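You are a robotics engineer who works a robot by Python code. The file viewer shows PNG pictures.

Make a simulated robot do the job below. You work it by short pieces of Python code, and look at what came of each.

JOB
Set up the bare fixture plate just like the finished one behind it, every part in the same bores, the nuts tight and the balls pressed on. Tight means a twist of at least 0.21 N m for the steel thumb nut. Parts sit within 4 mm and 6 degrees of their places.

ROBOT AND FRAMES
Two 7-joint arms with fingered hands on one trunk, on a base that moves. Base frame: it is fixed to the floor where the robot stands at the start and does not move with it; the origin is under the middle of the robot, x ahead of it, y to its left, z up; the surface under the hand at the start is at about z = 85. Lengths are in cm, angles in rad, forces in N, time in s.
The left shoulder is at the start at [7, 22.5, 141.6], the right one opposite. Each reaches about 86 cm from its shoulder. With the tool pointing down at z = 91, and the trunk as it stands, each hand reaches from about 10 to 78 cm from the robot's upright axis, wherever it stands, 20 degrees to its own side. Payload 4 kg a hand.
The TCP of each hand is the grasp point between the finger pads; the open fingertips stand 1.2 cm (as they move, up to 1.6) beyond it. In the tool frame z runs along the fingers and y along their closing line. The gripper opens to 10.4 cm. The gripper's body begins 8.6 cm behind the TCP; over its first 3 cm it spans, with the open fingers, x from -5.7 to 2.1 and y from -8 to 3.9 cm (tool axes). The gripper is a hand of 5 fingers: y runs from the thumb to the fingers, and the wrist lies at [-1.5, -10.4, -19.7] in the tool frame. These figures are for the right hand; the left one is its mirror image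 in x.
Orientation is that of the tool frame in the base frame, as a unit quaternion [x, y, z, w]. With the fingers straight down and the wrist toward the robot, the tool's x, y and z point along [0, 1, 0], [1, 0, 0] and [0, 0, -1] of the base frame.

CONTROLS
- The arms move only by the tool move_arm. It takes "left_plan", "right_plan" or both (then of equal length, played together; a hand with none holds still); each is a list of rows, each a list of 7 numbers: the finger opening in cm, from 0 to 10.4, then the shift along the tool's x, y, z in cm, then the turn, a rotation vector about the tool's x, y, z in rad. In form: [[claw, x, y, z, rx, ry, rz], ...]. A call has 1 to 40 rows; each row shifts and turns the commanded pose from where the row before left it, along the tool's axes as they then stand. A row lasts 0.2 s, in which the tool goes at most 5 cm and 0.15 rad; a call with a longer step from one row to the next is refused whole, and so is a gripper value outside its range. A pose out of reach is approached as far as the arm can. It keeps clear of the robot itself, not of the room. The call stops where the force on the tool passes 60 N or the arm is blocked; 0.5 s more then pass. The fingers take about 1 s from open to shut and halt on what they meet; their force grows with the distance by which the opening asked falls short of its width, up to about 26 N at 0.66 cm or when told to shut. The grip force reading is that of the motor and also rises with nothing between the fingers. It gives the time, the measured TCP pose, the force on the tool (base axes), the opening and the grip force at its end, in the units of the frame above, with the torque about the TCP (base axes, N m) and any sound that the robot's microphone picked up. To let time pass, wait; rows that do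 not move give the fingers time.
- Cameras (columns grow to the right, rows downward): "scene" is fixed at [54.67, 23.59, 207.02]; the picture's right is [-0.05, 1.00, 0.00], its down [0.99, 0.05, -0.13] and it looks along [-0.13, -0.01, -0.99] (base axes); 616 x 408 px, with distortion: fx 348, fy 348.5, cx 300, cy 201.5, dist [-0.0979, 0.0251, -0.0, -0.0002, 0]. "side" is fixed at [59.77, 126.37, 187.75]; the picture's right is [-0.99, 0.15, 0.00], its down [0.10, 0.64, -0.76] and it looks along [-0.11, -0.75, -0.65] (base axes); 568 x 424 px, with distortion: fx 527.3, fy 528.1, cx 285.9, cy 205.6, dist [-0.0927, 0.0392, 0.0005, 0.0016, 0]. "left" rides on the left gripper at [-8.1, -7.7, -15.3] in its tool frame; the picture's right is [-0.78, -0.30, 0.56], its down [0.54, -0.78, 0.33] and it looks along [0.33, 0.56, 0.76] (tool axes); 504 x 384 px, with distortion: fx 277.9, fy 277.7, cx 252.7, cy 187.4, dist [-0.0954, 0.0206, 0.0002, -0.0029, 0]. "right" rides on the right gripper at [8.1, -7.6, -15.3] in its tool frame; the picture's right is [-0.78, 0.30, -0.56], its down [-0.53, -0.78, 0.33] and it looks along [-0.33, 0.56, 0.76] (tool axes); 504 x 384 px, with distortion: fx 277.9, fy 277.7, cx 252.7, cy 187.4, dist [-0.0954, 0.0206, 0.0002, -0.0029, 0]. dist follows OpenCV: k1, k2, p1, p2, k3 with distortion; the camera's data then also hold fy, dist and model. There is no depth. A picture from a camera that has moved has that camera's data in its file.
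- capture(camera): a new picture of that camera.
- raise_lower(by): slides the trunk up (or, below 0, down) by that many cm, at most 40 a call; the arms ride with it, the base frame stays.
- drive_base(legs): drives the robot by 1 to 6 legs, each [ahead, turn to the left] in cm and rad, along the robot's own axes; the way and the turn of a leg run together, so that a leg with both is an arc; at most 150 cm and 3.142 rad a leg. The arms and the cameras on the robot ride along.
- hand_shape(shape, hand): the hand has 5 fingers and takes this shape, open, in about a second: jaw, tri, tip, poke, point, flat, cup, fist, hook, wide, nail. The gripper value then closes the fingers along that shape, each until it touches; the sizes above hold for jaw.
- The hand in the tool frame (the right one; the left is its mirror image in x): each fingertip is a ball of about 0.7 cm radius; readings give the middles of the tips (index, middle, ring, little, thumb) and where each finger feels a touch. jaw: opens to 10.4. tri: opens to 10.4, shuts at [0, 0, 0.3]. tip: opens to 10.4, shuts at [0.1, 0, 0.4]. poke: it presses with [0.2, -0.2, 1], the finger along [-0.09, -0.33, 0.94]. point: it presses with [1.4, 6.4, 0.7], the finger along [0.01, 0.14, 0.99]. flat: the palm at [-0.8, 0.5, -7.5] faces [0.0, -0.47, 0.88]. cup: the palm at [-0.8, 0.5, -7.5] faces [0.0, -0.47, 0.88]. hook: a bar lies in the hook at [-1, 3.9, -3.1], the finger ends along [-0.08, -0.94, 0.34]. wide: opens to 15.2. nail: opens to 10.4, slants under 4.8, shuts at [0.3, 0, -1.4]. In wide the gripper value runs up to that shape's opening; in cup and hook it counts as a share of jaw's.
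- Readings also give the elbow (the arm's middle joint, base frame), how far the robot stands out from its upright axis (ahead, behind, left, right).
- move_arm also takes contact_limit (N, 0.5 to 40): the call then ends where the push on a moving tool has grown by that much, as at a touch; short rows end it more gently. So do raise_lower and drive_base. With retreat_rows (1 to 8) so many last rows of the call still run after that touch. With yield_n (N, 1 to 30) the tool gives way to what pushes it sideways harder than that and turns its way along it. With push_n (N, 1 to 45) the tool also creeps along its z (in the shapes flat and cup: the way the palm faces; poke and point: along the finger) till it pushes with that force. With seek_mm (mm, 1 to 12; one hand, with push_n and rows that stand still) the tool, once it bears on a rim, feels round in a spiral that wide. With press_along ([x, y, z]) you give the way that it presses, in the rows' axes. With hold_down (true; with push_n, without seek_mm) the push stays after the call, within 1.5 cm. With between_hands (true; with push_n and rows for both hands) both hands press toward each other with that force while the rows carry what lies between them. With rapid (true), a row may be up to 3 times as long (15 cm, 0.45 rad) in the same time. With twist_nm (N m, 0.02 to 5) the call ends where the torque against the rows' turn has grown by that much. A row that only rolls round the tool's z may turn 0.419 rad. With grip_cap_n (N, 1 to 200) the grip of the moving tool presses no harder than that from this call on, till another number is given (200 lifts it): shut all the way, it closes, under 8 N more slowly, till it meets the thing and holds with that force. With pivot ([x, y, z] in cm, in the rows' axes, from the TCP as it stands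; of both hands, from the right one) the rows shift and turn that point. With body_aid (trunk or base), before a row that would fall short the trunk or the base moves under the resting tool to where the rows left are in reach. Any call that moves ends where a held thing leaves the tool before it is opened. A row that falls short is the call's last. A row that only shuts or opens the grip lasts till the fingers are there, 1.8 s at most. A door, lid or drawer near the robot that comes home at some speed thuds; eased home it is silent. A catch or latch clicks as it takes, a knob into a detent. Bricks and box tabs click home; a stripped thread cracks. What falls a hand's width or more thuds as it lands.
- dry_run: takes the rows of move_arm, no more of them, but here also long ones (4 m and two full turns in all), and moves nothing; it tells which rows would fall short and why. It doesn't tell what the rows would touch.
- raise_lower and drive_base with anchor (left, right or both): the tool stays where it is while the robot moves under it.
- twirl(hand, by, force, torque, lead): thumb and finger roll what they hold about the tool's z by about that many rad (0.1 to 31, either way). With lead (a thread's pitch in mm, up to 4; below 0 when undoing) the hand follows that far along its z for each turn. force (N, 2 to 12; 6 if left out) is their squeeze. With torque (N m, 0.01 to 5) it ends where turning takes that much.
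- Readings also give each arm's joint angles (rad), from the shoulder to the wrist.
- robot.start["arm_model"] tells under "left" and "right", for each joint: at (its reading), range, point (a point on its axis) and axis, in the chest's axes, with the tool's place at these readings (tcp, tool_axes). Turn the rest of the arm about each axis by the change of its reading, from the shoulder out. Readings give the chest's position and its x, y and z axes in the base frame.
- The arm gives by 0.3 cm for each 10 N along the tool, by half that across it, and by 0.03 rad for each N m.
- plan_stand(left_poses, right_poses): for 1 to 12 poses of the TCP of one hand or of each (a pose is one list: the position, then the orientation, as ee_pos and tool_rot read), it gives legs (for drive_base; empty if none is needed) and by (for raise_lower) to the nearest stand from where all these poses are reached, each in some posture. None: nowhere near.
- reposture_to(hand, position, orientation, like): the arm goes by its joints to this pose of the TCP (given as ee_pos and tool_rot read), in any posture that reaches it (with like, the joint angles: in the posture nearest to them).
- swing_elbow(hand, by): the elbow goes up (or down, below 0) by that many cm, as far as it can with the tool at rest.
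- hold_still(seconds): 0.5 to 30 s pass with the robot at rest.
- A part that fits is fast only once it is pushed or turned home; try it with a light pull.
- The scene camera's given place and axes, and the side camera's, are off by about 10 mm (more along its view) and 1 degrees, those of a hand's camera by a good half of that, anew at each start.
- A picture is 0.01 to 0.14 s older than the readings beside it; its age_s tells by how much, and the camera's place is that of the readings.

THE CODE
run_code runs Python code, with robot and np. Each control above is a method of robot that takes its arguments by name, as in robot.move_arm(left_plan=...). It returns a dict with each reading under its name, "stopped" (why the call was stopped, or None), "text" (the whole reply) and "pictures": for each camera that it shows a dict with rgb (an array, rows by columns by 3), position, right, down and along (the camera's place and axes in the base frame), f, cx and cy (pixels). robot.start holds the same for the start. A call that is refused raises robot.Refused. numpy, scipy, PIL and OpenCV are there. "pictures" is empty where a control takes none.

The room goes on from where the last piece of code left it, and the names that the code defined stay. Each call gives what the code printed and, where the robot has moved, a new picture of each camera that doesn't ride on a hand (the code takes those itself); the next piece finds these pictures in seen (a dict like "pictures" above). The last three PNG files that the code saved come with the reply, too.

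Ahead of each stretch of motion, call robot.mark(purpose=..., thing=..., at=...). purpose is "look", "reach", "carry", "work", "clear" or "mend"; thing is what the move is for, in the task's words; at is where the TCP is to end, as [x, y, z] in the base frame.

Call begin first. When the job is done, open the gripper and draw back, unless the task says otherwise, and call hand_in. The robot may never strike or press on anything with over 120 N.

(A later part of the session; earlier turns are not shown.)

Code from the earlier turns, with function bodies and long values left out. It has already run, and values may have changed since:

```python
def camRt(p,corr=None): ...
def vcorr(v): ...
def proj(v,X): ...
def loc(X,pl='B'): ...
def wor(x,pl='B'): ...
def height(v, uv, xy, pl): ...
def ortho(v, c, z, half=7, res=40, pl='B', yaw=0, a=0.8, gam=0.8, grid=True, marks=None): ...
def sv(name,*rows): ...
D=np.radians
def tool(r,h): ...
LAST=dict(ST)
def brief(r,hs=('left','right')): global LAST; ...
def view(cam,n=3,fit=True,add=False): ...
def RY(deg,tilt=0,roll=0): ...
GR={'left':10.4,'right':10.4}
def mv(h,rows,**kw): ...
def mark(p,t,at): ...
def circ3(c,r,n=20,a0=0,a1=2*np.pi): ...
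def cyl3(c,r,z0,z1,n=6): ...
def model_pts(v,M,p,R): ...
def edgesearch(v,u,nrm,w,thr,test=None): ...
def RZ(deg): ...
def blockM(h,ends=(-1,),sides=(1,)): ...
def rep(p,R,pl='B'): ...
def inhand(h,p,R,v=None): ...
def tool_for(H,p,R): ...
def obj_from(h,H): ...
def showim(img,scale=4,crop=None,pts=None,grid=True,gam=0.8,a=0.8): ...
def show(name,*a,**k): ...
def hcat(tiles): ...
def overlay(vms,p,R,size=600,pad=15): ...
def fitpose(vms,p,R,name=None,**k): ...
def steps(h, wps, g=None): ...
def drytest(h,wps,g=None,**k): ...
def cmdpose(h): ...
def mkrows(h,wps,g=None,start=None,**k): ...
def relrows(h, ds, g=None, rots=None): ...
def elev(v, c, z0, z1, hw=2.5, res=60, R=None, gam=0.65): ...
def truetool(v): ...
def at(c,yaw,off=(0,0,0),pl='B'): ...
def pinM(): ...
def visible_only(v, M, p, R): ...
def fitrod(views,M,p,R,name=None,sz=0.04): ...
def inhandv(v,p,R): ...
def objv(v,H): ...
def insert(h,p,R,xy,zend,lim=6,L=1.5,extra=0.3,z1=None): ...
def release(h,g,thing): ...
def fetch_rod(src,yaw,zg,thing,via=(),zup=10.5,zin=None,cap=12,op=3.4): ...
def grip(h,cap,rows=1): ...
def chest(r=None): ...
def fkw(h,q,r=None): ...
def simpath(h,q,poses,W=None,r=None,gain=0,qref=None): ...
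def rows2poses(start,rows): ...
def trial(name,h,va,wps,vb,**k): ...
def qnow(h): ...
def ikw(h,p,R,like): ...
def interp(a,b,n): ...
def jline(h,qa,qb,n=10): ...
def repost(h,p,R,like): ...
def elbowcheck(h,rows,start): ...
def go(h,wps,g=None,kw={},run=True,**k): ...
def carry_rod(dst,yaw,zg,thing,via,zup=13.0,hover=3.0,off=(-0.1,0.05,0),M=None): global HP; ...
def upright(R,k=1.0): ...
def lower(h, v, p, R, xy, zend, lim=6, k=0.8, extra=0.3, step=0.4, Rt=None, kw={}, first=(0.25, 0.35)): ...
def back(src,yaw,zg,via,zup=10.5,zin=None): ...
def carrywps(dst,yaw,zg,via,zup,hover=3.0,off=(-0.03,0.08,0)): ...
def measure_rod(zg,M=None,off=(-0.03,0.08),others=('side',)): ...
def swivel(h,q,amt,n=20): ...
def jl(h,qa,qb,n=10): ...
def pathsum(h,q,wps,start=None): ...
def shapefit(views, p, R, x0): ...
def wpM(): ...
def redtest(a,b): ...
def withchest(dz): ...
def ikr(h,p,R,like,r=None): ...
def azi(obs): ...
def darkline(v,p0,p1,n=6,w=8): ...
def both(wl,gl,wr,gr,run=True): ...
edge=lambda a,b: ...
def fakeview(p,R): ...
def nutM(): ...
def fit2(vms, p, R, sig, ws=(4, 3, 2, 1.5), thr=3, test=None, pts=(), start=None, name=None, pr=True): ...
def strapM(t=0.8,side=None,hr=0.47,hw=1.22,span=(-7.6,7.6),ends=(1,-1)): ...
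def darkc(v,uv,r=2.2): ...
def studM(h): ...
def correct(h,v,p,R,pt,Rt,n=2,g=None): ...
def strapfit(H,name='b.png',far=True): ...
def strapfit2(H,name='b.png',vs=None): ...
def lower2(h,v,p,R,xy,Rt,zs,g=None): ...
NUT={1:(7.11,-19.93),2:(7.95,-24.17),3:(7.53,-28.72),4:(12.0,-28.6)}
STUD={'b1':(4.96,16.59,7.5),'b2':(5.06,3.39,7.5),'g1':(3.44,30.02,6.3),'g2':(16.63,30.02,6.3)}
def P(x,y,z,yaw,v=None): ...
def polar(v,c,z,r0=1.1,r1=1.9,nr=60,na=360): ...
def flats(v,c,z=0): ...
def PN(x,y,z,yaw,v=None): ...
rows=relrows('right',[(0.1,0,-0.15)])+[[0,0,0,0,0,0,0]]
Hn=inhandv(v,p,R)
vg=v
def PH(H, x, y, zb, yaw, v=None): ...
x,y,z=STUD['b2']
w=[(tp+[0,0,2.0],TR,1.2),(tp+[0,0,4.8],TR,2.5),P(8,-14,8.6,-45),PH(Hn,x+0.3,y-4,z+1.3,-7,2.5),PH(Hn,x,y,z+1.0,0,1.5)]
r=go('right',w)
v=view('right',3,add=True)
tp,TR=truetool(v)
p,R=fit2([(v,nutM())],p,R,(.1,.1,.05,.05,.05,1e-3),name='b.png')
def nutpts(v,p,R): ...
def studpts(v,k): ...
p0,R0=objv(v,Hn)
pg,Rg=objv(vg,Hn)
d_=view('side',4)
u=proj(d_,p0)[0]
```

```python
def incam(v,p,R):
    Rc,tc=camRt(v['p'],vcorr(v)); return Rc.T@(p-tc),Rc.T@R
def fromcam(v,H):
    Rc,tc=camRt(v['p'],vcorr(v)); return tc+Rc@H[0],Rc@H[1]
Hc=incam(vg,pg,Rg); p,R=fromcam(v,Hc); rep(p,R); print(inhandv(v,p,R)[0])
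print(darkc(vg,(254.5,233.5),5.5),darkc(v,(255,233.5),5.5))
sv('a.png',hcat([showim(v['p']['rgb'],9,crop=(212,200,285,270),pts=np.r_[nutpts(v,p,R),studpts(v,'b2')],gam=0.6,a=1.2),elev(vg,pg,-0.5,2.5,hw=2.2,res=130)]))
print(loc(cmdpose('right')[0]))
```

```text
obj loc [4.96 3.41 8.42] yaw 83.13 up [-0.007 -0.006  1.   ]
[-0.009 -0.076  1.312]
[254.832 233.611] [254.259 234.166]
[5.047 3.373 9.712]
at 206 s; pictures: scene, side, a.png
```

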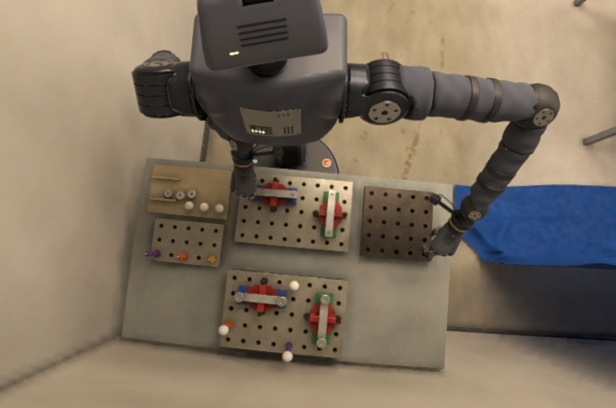

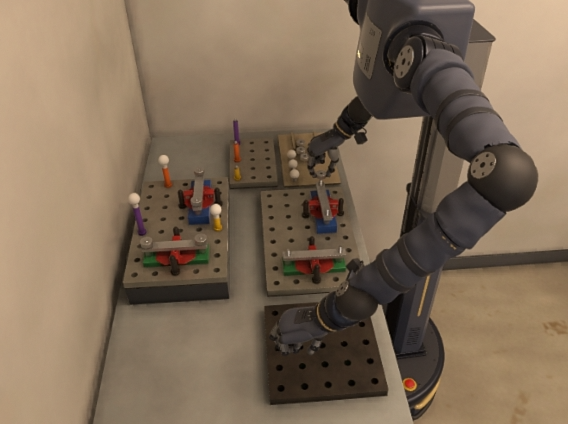

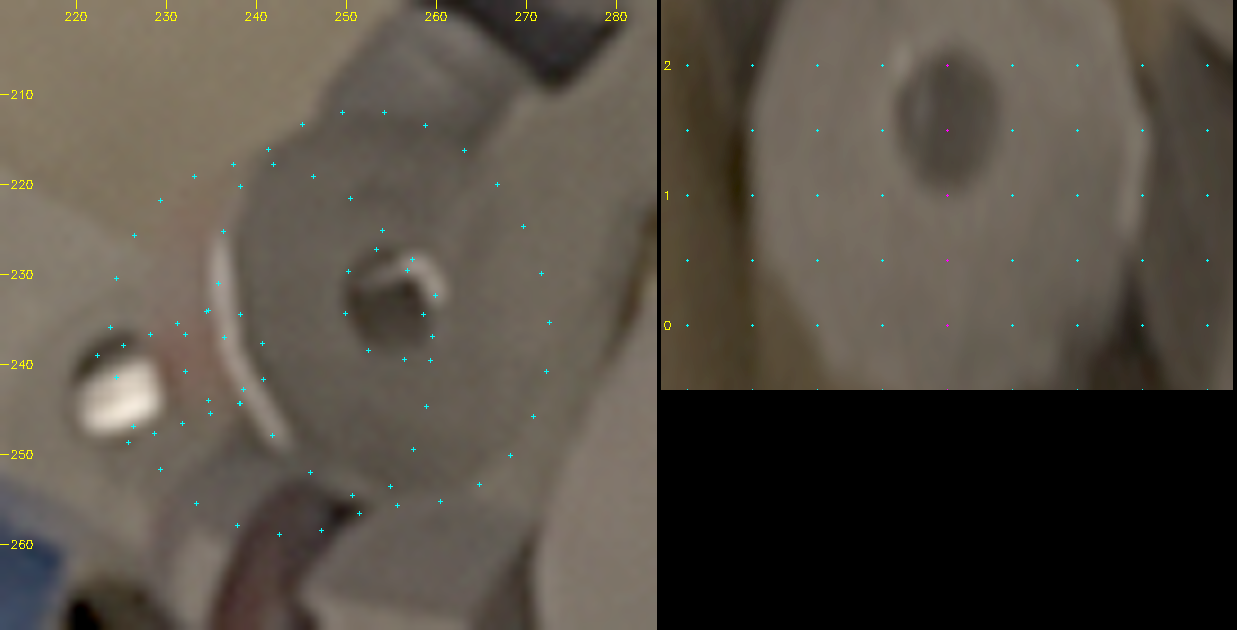

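```python
mark('carry','thumb nut',wor((5.06,3.39,8.5)))
r=mv('right',relrows('right',[(0.06,-0.02,-0.3)]+[(0,0,-0.2)]*9),contact_limit=3)
print(r['right_fingertips'])
v=view('right',3,add=True); tp,TR=truetool(v); print(loc(tp)); p,R=fromcam(v,Hc); rep(p,R)
d_=view('side',4); u=proj(d_,p)[0]
sv('a.png',hcat([showim(v['p']['rgb'],8,crop=(205,195,290,275),pts=np.r_[nutpts(v,p,R),studpts(v,'b2')],gam=0.6,a=1.2),showim(d_['p']['rgb'],14,crop=(u[0]-22,u[1]-22,u[0]+22,u[1]+22))]))
```

```text
t 208.2 stopped: None
  right loc [5.09 3.48 7.67] yaw 0.1 zax [ 0.001  0.001 -1.   ] F [1.0, -0.9, 1.7] M [0.02, 0.0, -0.01] open 2.32 gf 9.5 elb [4.21, -17.24, 118.78]
  > right_touch: [[0.04, 1.27, 0.36], -, -, -, [0.16, -1.37, 0.31]]
  > right joints allow a turn about the tool's z of: [0.873, -5.76]
  > stops so far: 1
[[-0.03, 1.77, 0.37], [-0.73, -0.31, -5.82], [-2.48, -0.51, -6.45], [-3.69, -0.69, -6.98], [0.06, -1.99, 0.26]]
right bores 12 rms before 0.66 after 0.08 d [ 0.007 -0.045  0.024  0.001 -0.     0.001]
[5.163 3.502 7.678]
obj loc [4.95 3.39 6.38] yaw 83.25 up [-0.01  -0.006  1.   ]
at 208 s; pictures: scene, side, a.png
```

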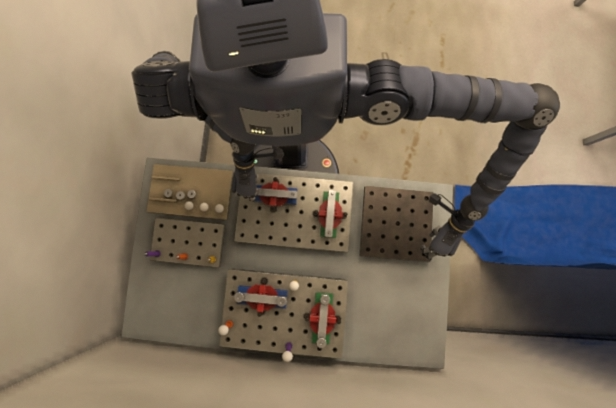

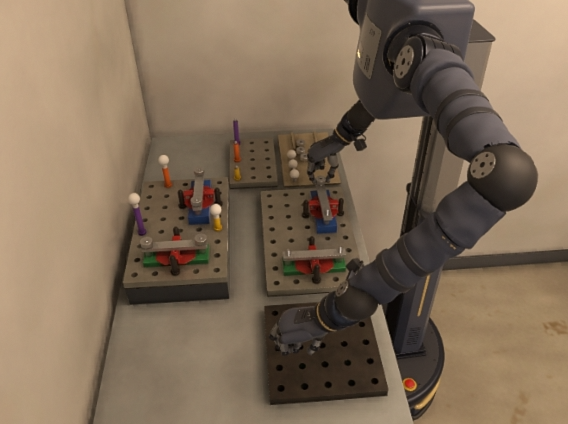

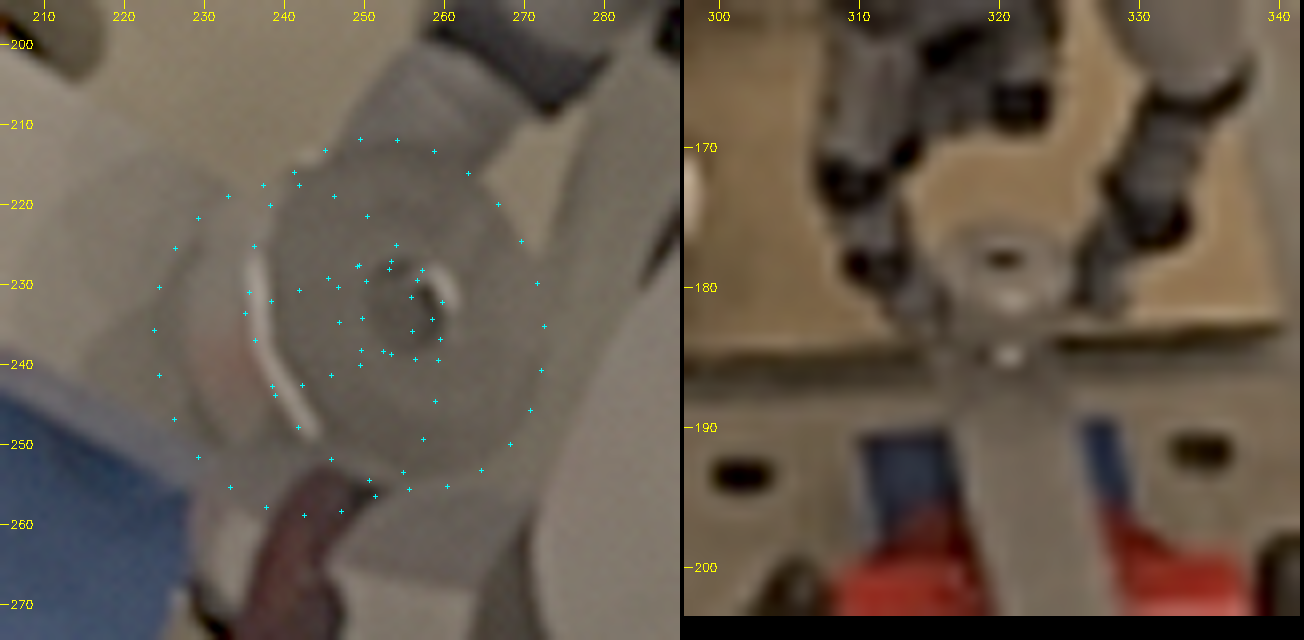

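```python
v0=v
mark('work','thumb nut',tool(LAST,'right')[0]-[0,0,0.8])
r=robot.twirl(hand='right',by=6.28,torque=0.3,lead=1.25); brief(r,('right',)); print(r['right_fingertips']); GR['right']=r['right_opening']
v=view('right',3); tp,TR=truetool(v); print(loc(tp)); p,R=fromcam(v,Hc); rep(p,R)
d_=view('side',4); u=proj(d_,p)[0]
sv('a.png',hcat([showim(v['p']['rgb'],8,crop=(205,195,290,275),pts=np.r_[nutpts(v,p,R)[:32]],gam=0.6,a=1.2),showim(d_['p']['rgb'],14,crop=(u[0]-22,u[1]-22,u[0]+22,u[1]+22))]))
```

```text
t 226.7 stopped: None
  right loc [4.91 3.55 7.49] yaw 0.1 zax [ 0.     0.003 -1.   ] F [0.4, 0.2, -0.4] M [0.04, 0.01, -0.02] open 3.14 gf 0.1 elb [4.21, -17.24, 118.78]
  > stops so far: 1
  > fingers rolled: 6.231
  > strokes: 9
[[0.71, 2.09, 0.47], [-0.85, -0.33, -5.04], [-2.49, -0.68, -5.85], [-3.61, -0.67, -6.46], [-0.67, -2.34, 0.33]]
right bores 10 rms before 0.36 after 0.07 d [ 0.032  0.01  -0.033  0.001  0.    -0.   ]
[4.912 3.53  7.543]
obj loc [4.89 3.45 6.19] yaw 83.25 up [-0.008 -0.005  1.   ]
at 227 s; pictures: scene, side, a.png
```

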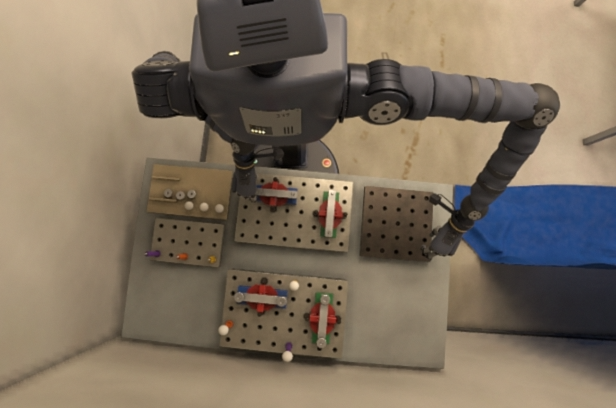

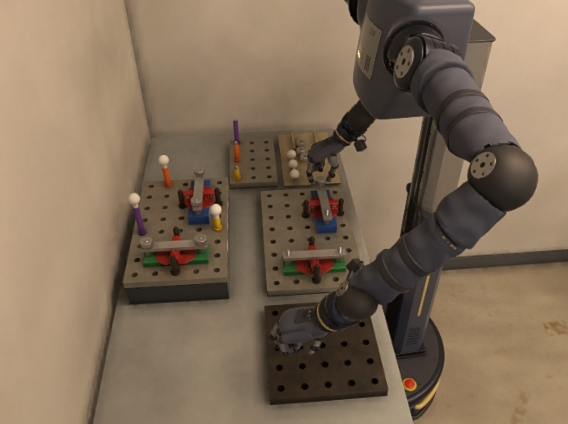

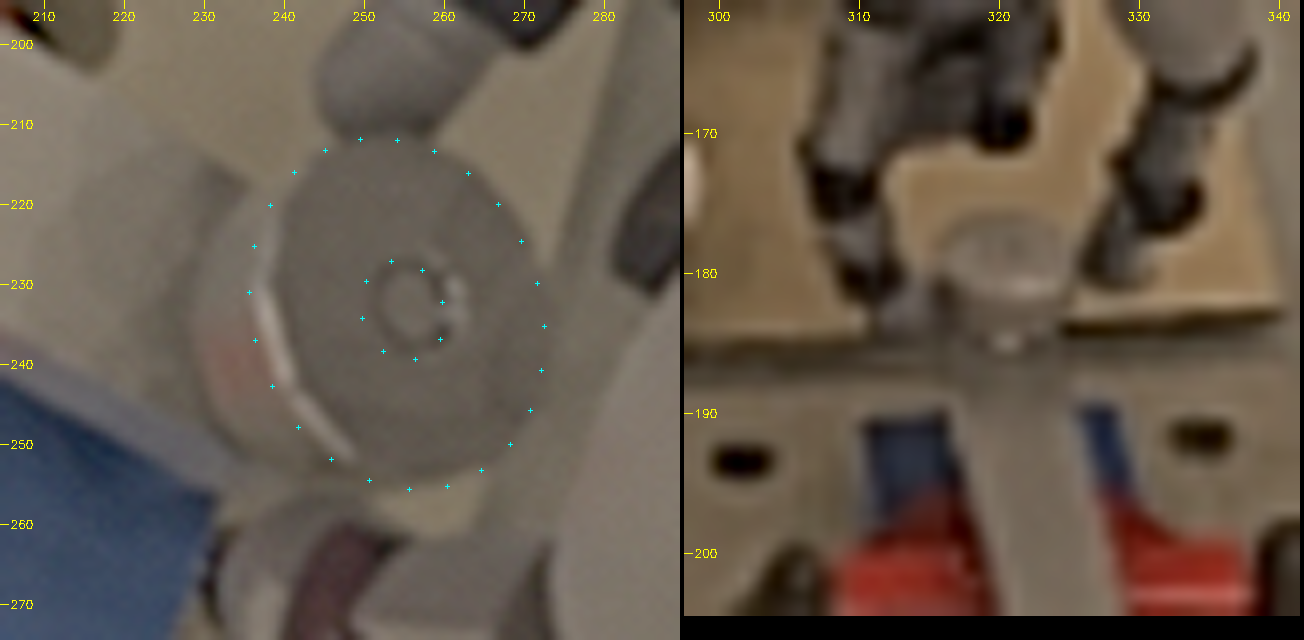

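```python
def nutz(v,k,uv):
    return height(v,uv,STUD[k][:2],'B')
print('before',nutz(v0,'b2',(255.3,233.0)),'after',nutz(v,'b2',(256.3,232.3)))
x,y,z=STUD['b2']
sv('a.png',[ortho(v0,(x,y),7.98,half=2.2,res=110,gam=0.5,a=1.5,marks=[(x,y,1.48),(x,y,0.42)]),ortho(v,(x,y),7.75,half=2.2,res=110,gam=0.5,a=1.5,marks=[(x,y,1.48),(x,y,0.42)])])
sv('b.png',hcat([showim(v0['p']['rgb'],14,crop=(228,205,278,260),gam=0.6,a=1.5),showim(v['p']['rgb'],14,crop=(228,205,278,260),gam=0.6,a=1.5)]))
```

```text
before (np.float64(7.92), np.float64(0.08)) after (np.float64(7.76), np.float64(0.06))
at 227 s; pictures: a.png, b.png
```

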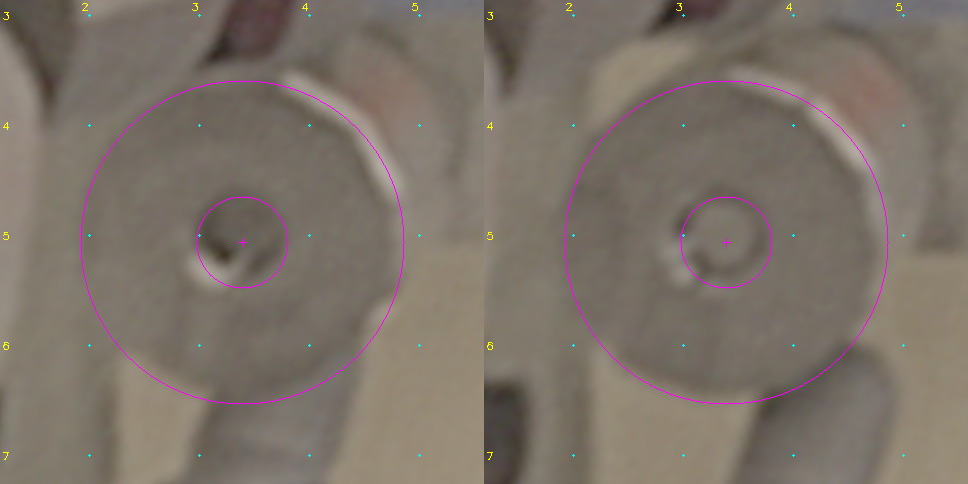

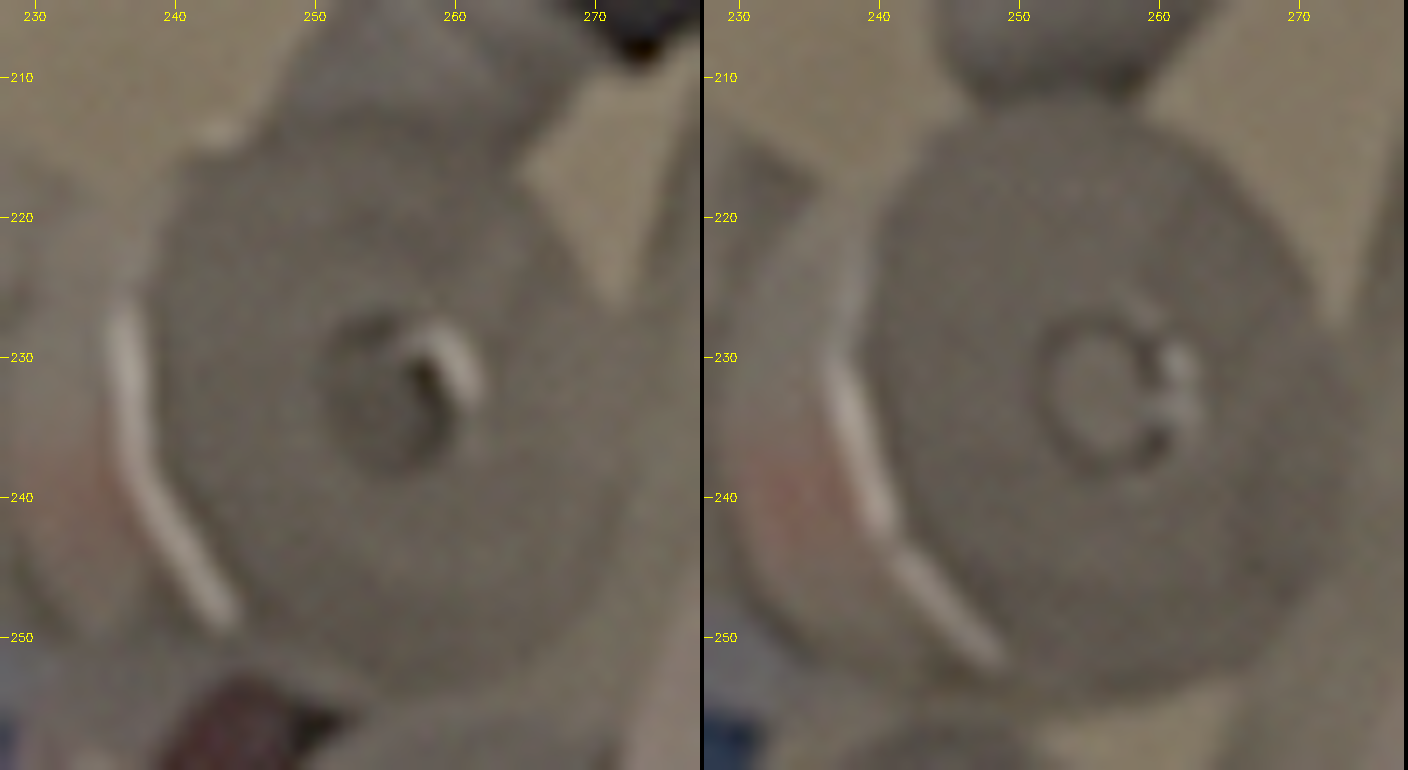

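```python
mark('work','thumb nut',tool(LAST,'right')[0]-[0,0,0.55])
r=robot.twirl(hand='right',by=21,torque=0.3,lead=2.0); brief(r,('right',)); print(r['right_fingertips']); GR['right']=r['right_opening']
print(r['text'])
v=view('right',3); tp,TR=truetool(v); print(loc(tp)); p,R=fromcam(v,Hc); rep(p,R)
d_=view('side',4); u=proj(d_,p)[0]
sv('a.png',hcat([showim(v['p']['rgb'],8,crop=(205,195,290,275),gam=0.6,a=1.2),showim(d_['p']['rgb'],14,crop=(u[0]-22,u[1]-22,u[0]+22,u[1]+22))]))
```

```text
t 316.5 stopped: None
  right loc [4.33 2.82 6.68] yaw -30.4 zax [-0.004 -0.031 -1.   ] F [0.1, 0.4, -0.5] M [-0.02, -0.01, -0.01] open 3.63 gf 0.1 elb [-1.38, -3.92, 121.22]
  > left_mean force: [0.01, 0.01, 0.09]
  > right_mean force: [-0.16, -0.15, -0.01]
  > stops so far: 1
  > fingers rolled: 20.403
  > strokes: 30
[[-0.06, 2.39, 0.26], [-0.82, -0.45, -4.92], [-2.52, -0.75, -5.7], [-3.65, -0.78, -6.23], [-0.07, -2.46, 0.26]]
clock: 316.5
left_ee_pos: [50.25, 64.98, 98.09]
left_tool_rot: [0.834, 0.551, -0.001, 0.0]
left_ft_force: [1.1, -0.5, 0.3]
left_mean force: [0.01, 0.01, 0.09]
left_moment: [0.01, -0.02, -0.01]
left_opening: 3.33
left_gripper_force: 0.0
left_shape: tri
left_fingertips: [[-0.95, 2.32, 0.41], [0.93, 2.31, 0.29], [2.49, -0.73, -5.47], [3.56, -0.81, -6.23], [-0.03, -2.45, 0.26]]
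left_joint angles: [0.333, 1.592, -1.264, 1.717, -0.29, 0.122, 1.534]
left_elbow: [22.59, 72.11, 142.8]
right_ee_pos: [34.19, 6.47, 93.87]
right_tool_rot: [0.881, 0.473, -0.009, 0.013]
right_ft_force: [0.1, 0.4, -0.5]
right_mean force: [-0.16, -0.15, -0.01]
right_moment: [-0.02, -0.01, -0.01]
right_opening: 3.63
right_gripper_force: 0.1
right_shape: tip
right_fingertips: [[-0.06, 2.39, 0.26], [-0.82, -0.45, -4.92], [-2.52, -0.75, -5.7], [-3.65, -0.78, -6.23], [-0.07, -2.46, 0.26]]
right_joint angles: [-0.86, -0.04, -0.604, 2.114, -1.127, -1.152, 1.285]
right_elbow: [-1.38, -3.92, 121.22]
trunk travel left (down, up): [-93.3, 0.7]
robot x, y, heading: [15.2, 16.62, 0.014]
stands out: [41.6, 27.0, 61.2, 30.8]
chest position: [15.36, 16.44, 143.72]
chest axes: [[0.9999, 0.0127, -0.0001], [-0.0127, 0.9999, -0.0002], [0.0001, 0.0002, 1.0]]
stops so far: 1
fingers rolled: 20.403
strokes: 30
right bores 15 rms before 0.49 after 0.05 d [-0.071  0.015  0.032 -0.001  0.    -0.   ]
[4.321 2.858 6.613]
obj loc [4.12 2.87 5.45] yaw 52.81 up [-0.007  0.029  1.   ]
at 317 s; pictures: scene, side, a.png
```

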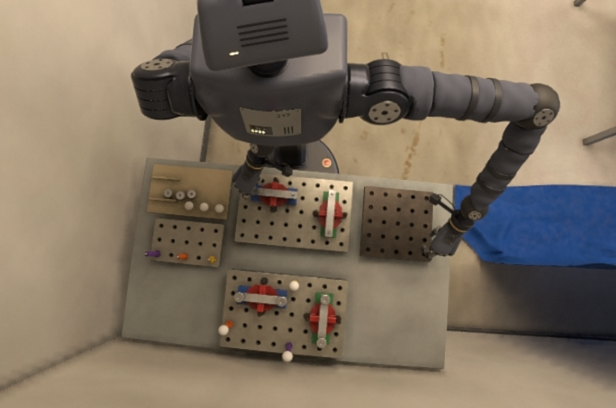

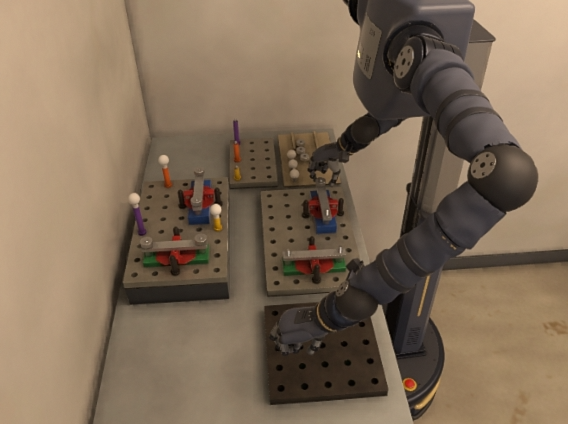

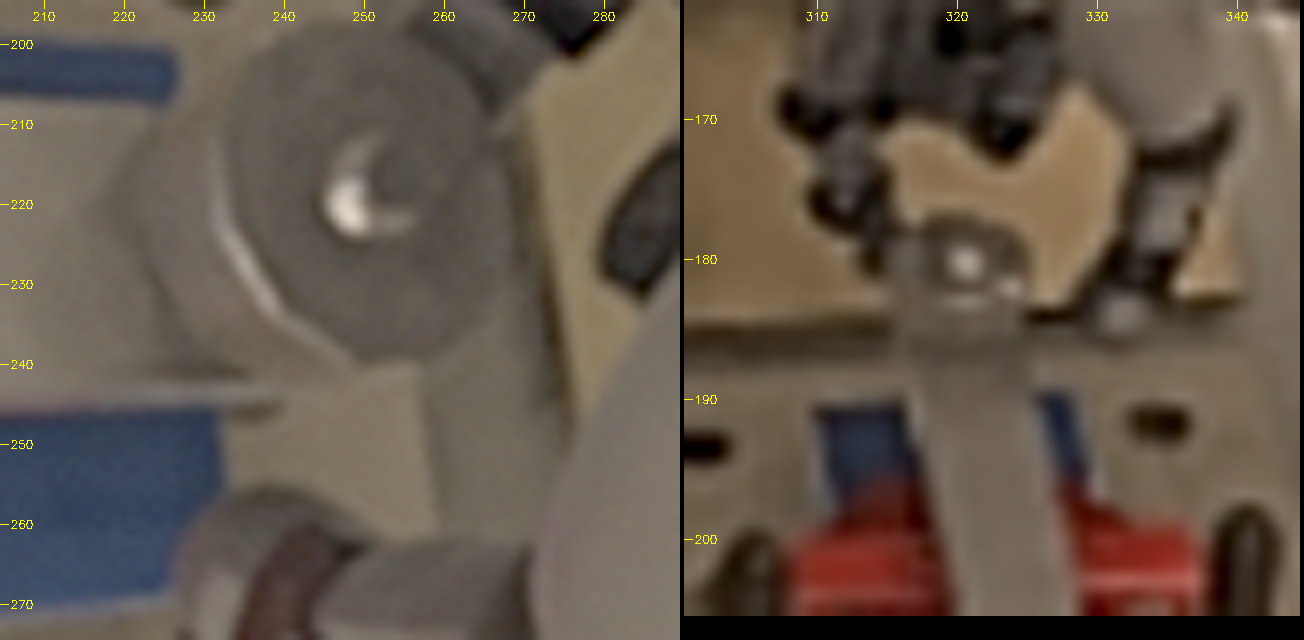

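```python
print({k:r[k] for k in r if k not in('pictures','text') and not k.startswith('left')}.keys())
show('a.png',v['p']['rgb'],2,pts=np.r_[studpts(v,'b1'),studpts(v,'b2')[-8:]])
x,y,z=STUD['b2']
sv('b.png',[ortho(v,(x,y),7.25,half=2.5,res=110,gam=0.5,a=1.5,marks=[(x,y,1.48),(x,y,0.42)]),ortho(v,(x,y),7.7,half=2.5,res=110,gam=0.5,a=1.5,marks=[(x,y,0.3)])])
print(loc(cmdpose('right')[0]),cmdpose('right')[1][:,2])
print(nutz(v,'b2',(253.5,216.5)))
s_=view('scene',3)
sv('c.png',[ortho(s_,(6,10),5.6,half=11,res=30),ortho(s_,(6,10),5.6,half=11,res=30,pl='F')])
```

```text
dict_keys(['stopped', 'clock', 'right_ee_pos', 'right_tool_rot', 'right_ft_force', 'right_mean force', 'right_moment', 'right_opening', 'right_gripper_force', 'right_shape', 'right_fingertips', 'right_joint angles', 'right_elbow', 'trunk travel left (down, up)', 'robot x, y, heading', 'stands out', 'chest position', 'chest axes', 'stops so far', 'fingers rolled', 'strokes'])
[4.269 2.925 6.72 ] [-0.004 -0.025 -1.   ]
(np.float64(7.77), np.float64(0.0))
at 317 s; pictures: scene, side, a.png, b.png, c.png
```

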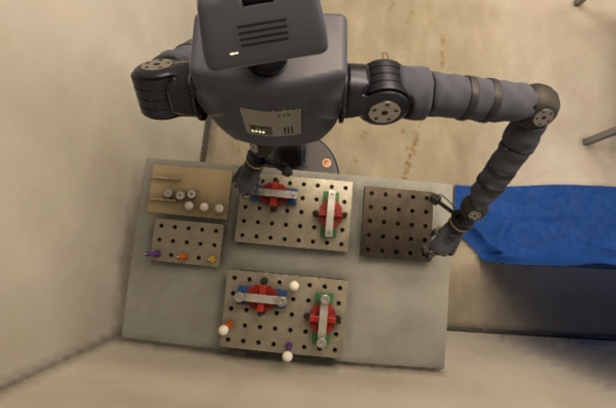

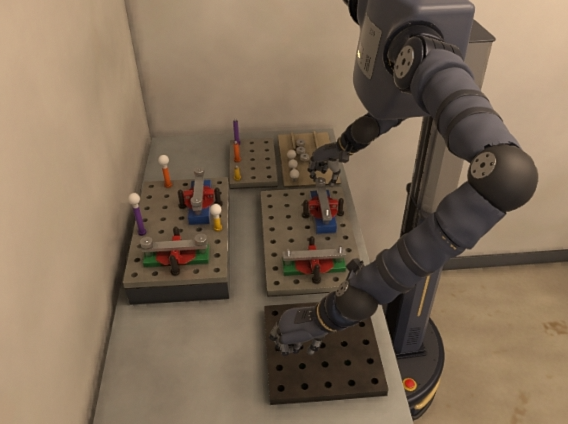

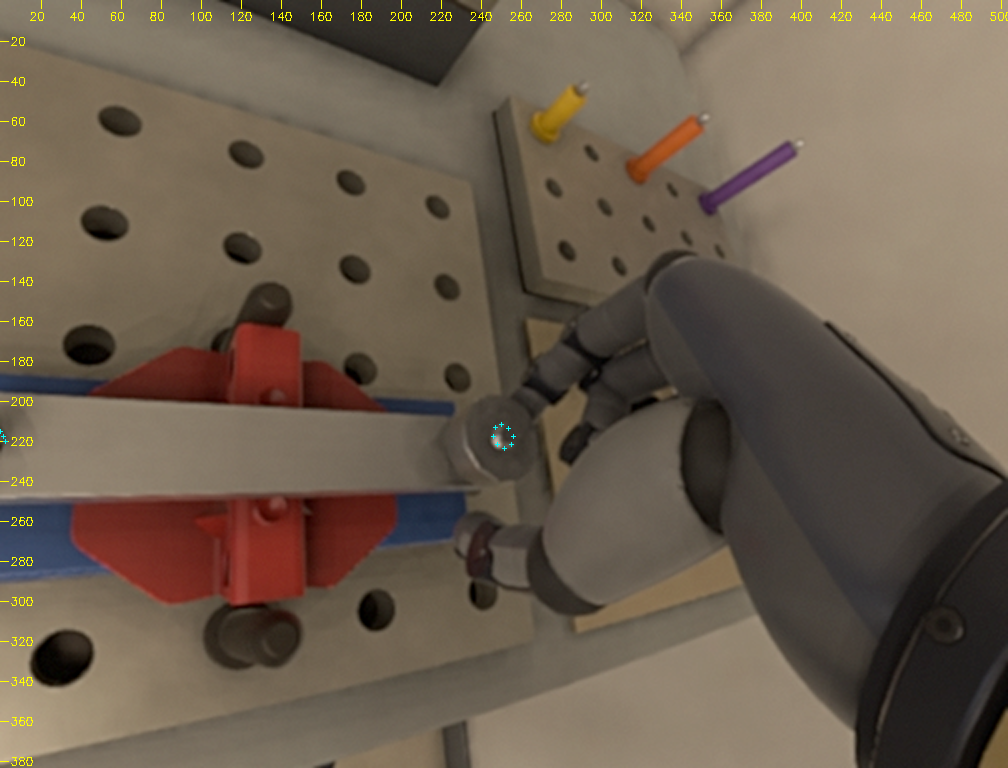

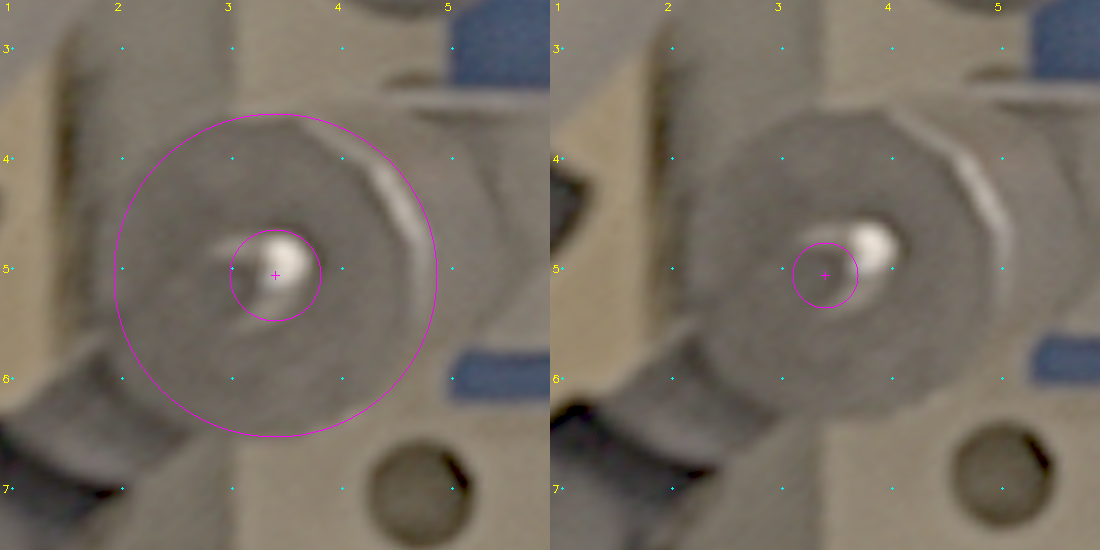

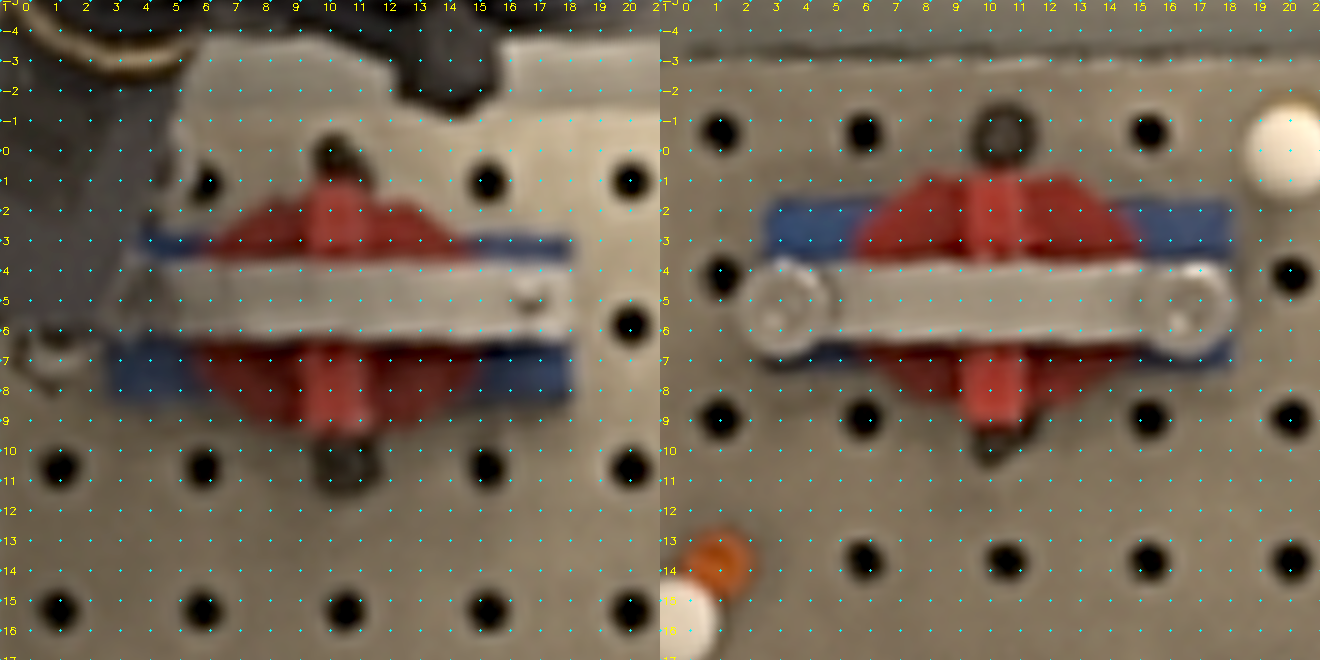

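```python
x,y,z=STUD['b2']
mark('work','thumb nut',wor((x,y,6.95)))
r=go('right',[P(x-0.03,y,6.95,-15,0.5),P(x-0.03,y,6.95,20)],g=4.1,gspan=(0,0.2))
print(r['right_fingertips'],r['right_joint angles'])
v=view('right',3); tp,TR=truetool(v); print(loc(tp))
sv('a.png',hcat([showim(v['p']['rgb'],6,crop=(200,180,310,300),gam=0.6,a=1.2),ortho(v,(x,y),7.3,half=3,res=110,gam=0.5,a=1.5,marks=[(x,y,1.48),(x,y,0.42)])]))
```

```text
sim elbow y min -20.4 max -4.4, z min 119.6, wrist y min 2.5, margin 0.26, end [  5. -20. 120.] [-0.68  0.48 -0.69  2.25 -0.53 -0.92  0.71]
t 318.6 stopped: None
  right loc [5.06 3.33 6.88] yaw 20.1 zax [ 0.002 -0.004 -1.   ] F [-0.4, -0.3, 0.6] M [-0.01, -0.01, 0.01] open 4.22 gf 0.1 elb [6.75, -21.86, 119.51]
  > right joints allow a turn about the tool's z of: [1.047, -5.236]
  > stops so far: 1
[[0.05, 2.76, 0.45], [-0.92, -0.28, -4.81], [-2.52, -0.63, -5.59], [-3.53, -0.73, -6.17], [0.06, -2.79, 0.24]] [-0.637, 0.532, -0.752, 2.253, -0.555, -0.953, 0.782]
right bores 11 rms before 1.20 after 0.09 d [-0.046 -0.049  0.064 -0.002  0.004  0.006]
[5.101 3.332 6.843]
at 319 s; pictures: scene, side, a.png
```

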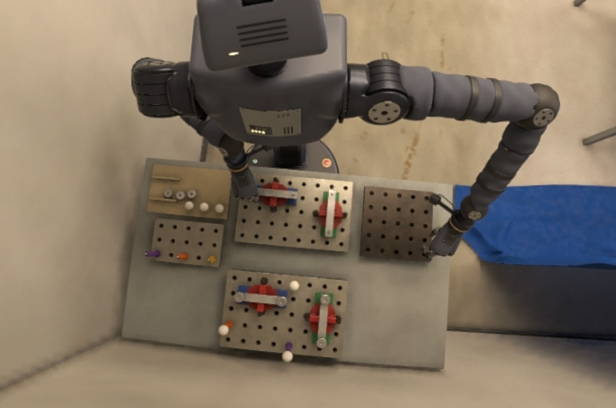

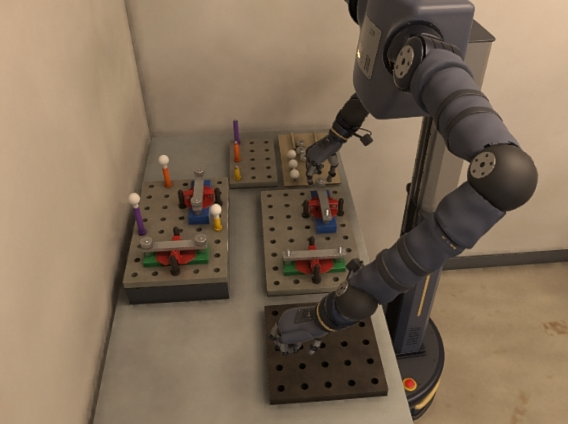

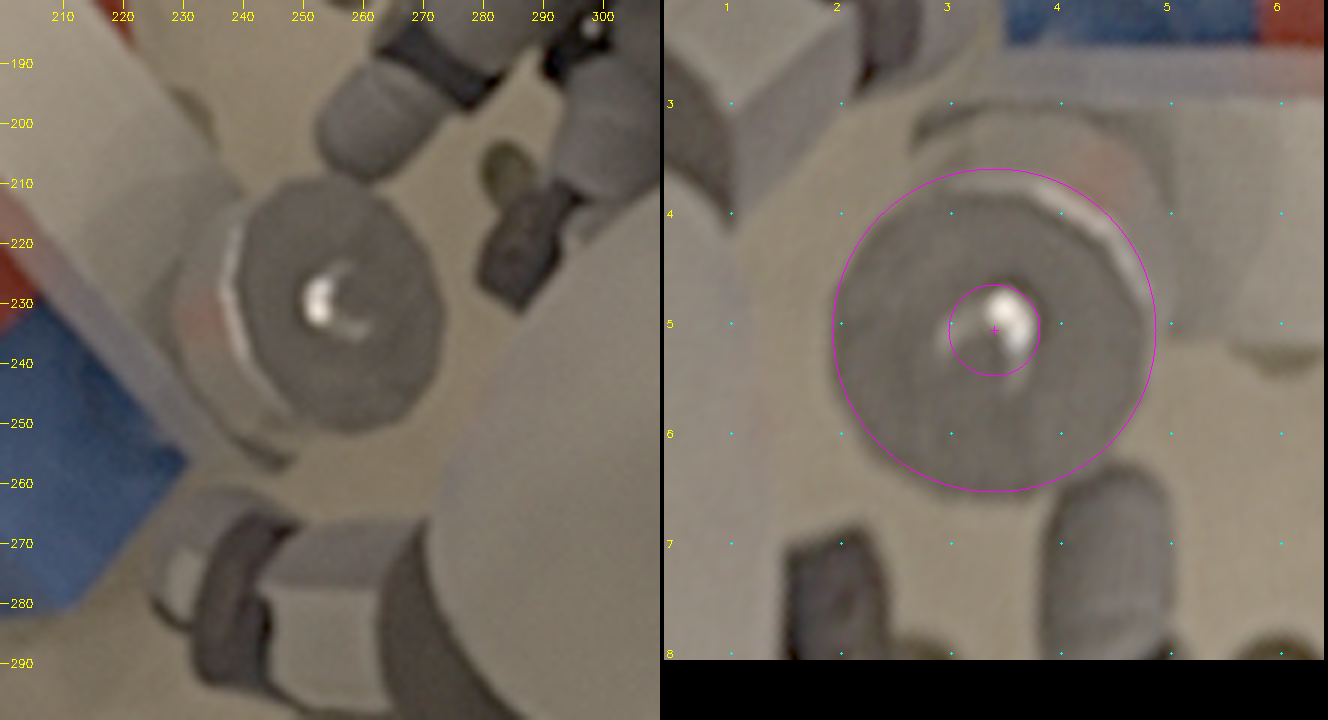

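```python
r=grip('right',200)
va=view('right',3)
r=mv('right',[[0,0,0,0,0,0,0.03]]*20,twist_nm=0.28); print(r['right_fingertips'])
vb=view('right',3)
sv('a.png',[ortho(w,(x,y),7.35,half=2.6,res=110,gam=0.5,a=1.5,marks=[(x,y,1.48),(x,y,0.42)]) for w in (va,vb)])
print([robot.capture(camera='right').get('right_moment') for i in range(4)])
```

```text
t 319.9 stopped: None
  right loc [5.06 3.34 6.87] yaw 20.1 zax [ 0.002 -0.004 -1.   ] F [0.0, -0.6, -0.1] M [-0.04, -0.04, 0.02] open 2.77 gf 26.5 elb [6.76, -21.69, 119.23]
  > left_mean force: [-0.22, -0.05, -0.07]
  > right_mean force: [0.37, -0.23, 0.0]
  > right_touch: [[0.02, 1.59, 0.42], -, -, -, [0.06, -1.48, 0.21]]
  > right joints allow a turn about the tool's z of: [1.047, -5.236]
  > stops so far: 1
[[0.07, 1.98, 0.28], [-0.83, -0.3, -4.9], [-2.53, -0.75, -5.67], [-3.56, -0.85, -6.27], [0.05, -1.89, 0.32]]
right bores 11 rms before 0.31 after 0.07 d [-0.032 -0.028  0.021 -0.     0.002  0.001]
t 327.0 stopped: stopped in row 16 (right hand): the torque grew by the amount asked; the commanded pose is now the measured one
  right loc [4.9  2.66 6.88] yaw -5.0 zax [ 0.002 -0.011 -1.   ] F [-1.9, -6.8, 0.8] M [0.01, -0.02, 0.3] open 2.29 gf 26.1 elb [1.76, -13.91, 119.26]
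  > right_touch: [[0.18, 1.34, 0.31], -, -, -, [0.39, -1.39, 0.25]]
  > right joints allow a turn about the tool's z of: [0.698, -5.76]
  > stops so far: 1
  > stopped in row 16 (right hand): the torque grew by the amount asked; the commanded pose is now the measured one
[[0.15, 1.73, 0.23], [-0.81, -0.24, -5.92], [-2.49, -0.4, -6.55], [-3.71, -0.56, -6.96], [0.1, -1.7, 0.14]]
right bores 11 rms before 0.36 after 0.07 d [-0.036 -0.019  0.093  0.001  0.001  0.   ]
[None, None, None, None]
at 327 s; pictures: scene, side, a.png
```

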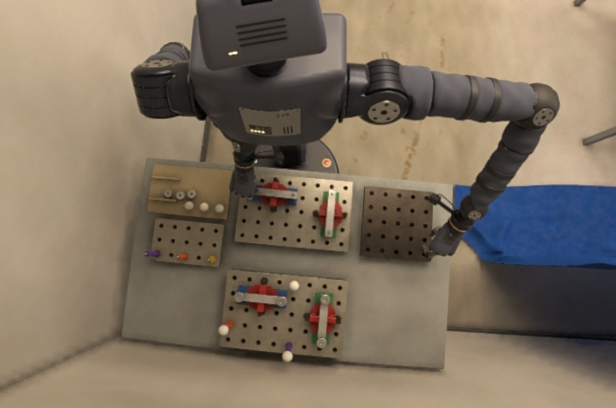

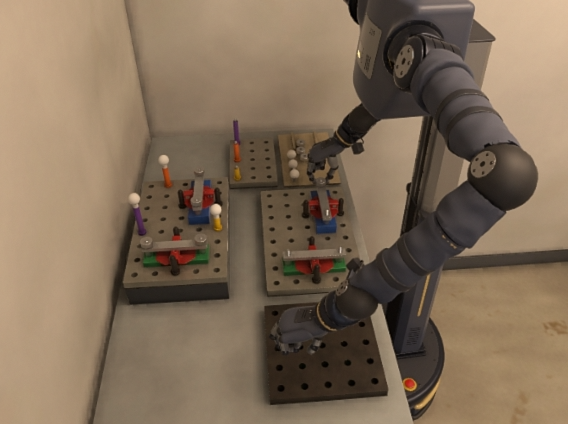

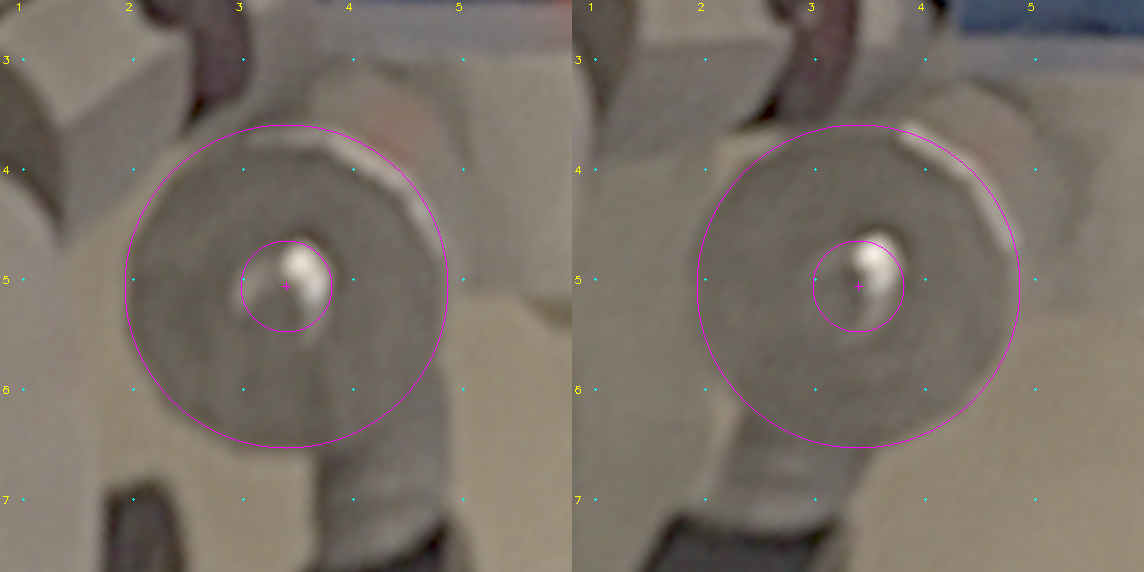

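```python
r=release('right',3.8,'thumb nut')
tp,TR=cmdpose('right'); nx,ny=NUT[3]
c3=np.array([nx,ny])+0.1*np.array([np.cos(D(-72)),np.sin(D(-72))])
w=[(tp+[0,0,2.3],TR,1.5),P(5.5,-6,9.3,-30),P(7,-22,6.0,-68),PN(*c3,3.2,-72,2),PN(*c3,1.5,-72,1.2)]
mark('reach','thumb nut',wor((nx,ny,-0.25)))
r=go('right',w)
v=view('right',3); tp,TR=truetool(v); print(loc(tp),loc(cmdpose('right')[0]),r['right_fingertips'])
sv('a.png',hcat([showim(v['p']['rgb'],4,crop=(170,160,330,340),gam=0.7),ortho(v,(8,-27),0,half=5,res=70,marks=[(*NUT[k],1.5) for k in (2,3)])]))
```

```text
t 329.3 stopped: None
  right loc [5.   2.69 6.88] yaw -5.0 zax [ 0.002 -0.011 -1.   ] F [0.1, -1.2, 0.3] M [-0.02, 0.0, 0.01] open 3.99 gf 0.0 elb [1.76, -13.91, 119.26]
  > left_mean force: [0.14, 0.07, 0.01]
  > right_mean force: [-1.61, -5.78, 0.76]
  > right joints allow a turn about the tool's z of: [0.698, -5.76]
  > stops so far: 1
  sim elbow y min -15.1 max -12.5, z min 119.3, wrist y min -15.6, margin 0.18, end [  2. -15. 119.] [-0.75  0.26  0.14  2.01 -0.38 -1.18  1.55]
t 333.2 stopped: None
  right loc [  7.62 -28.85   1.57] yaw -71.8 zax [ 0.  0. -1.] F [-1.0, -0.3, -0.1] M [-0.04, 0.03, 0.03] open 3.97 gf 0.0 elb [2.56, -15.18, 119.4]
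  > right joints allow a turn about the tool's z of: [2.094, -5.934]
  > stops so far: 1
right bores 3 rms before 1.32 after 0.05 d [ 0.042  0.04   0.022 -0.001  0.002  0.   ]
[  7.516 -28.866   1.578] [  7.574 -28.811   1.506] [[0.01, 2.74, 0.43], [-0.91, -0.42, -4.73], [-2.49, -0.63, -5.64], [-3.69, -0.75, -6.16], [-0.01, -2.69, 0.26]]
at 333 s; pictures: scene, side, a.png
```

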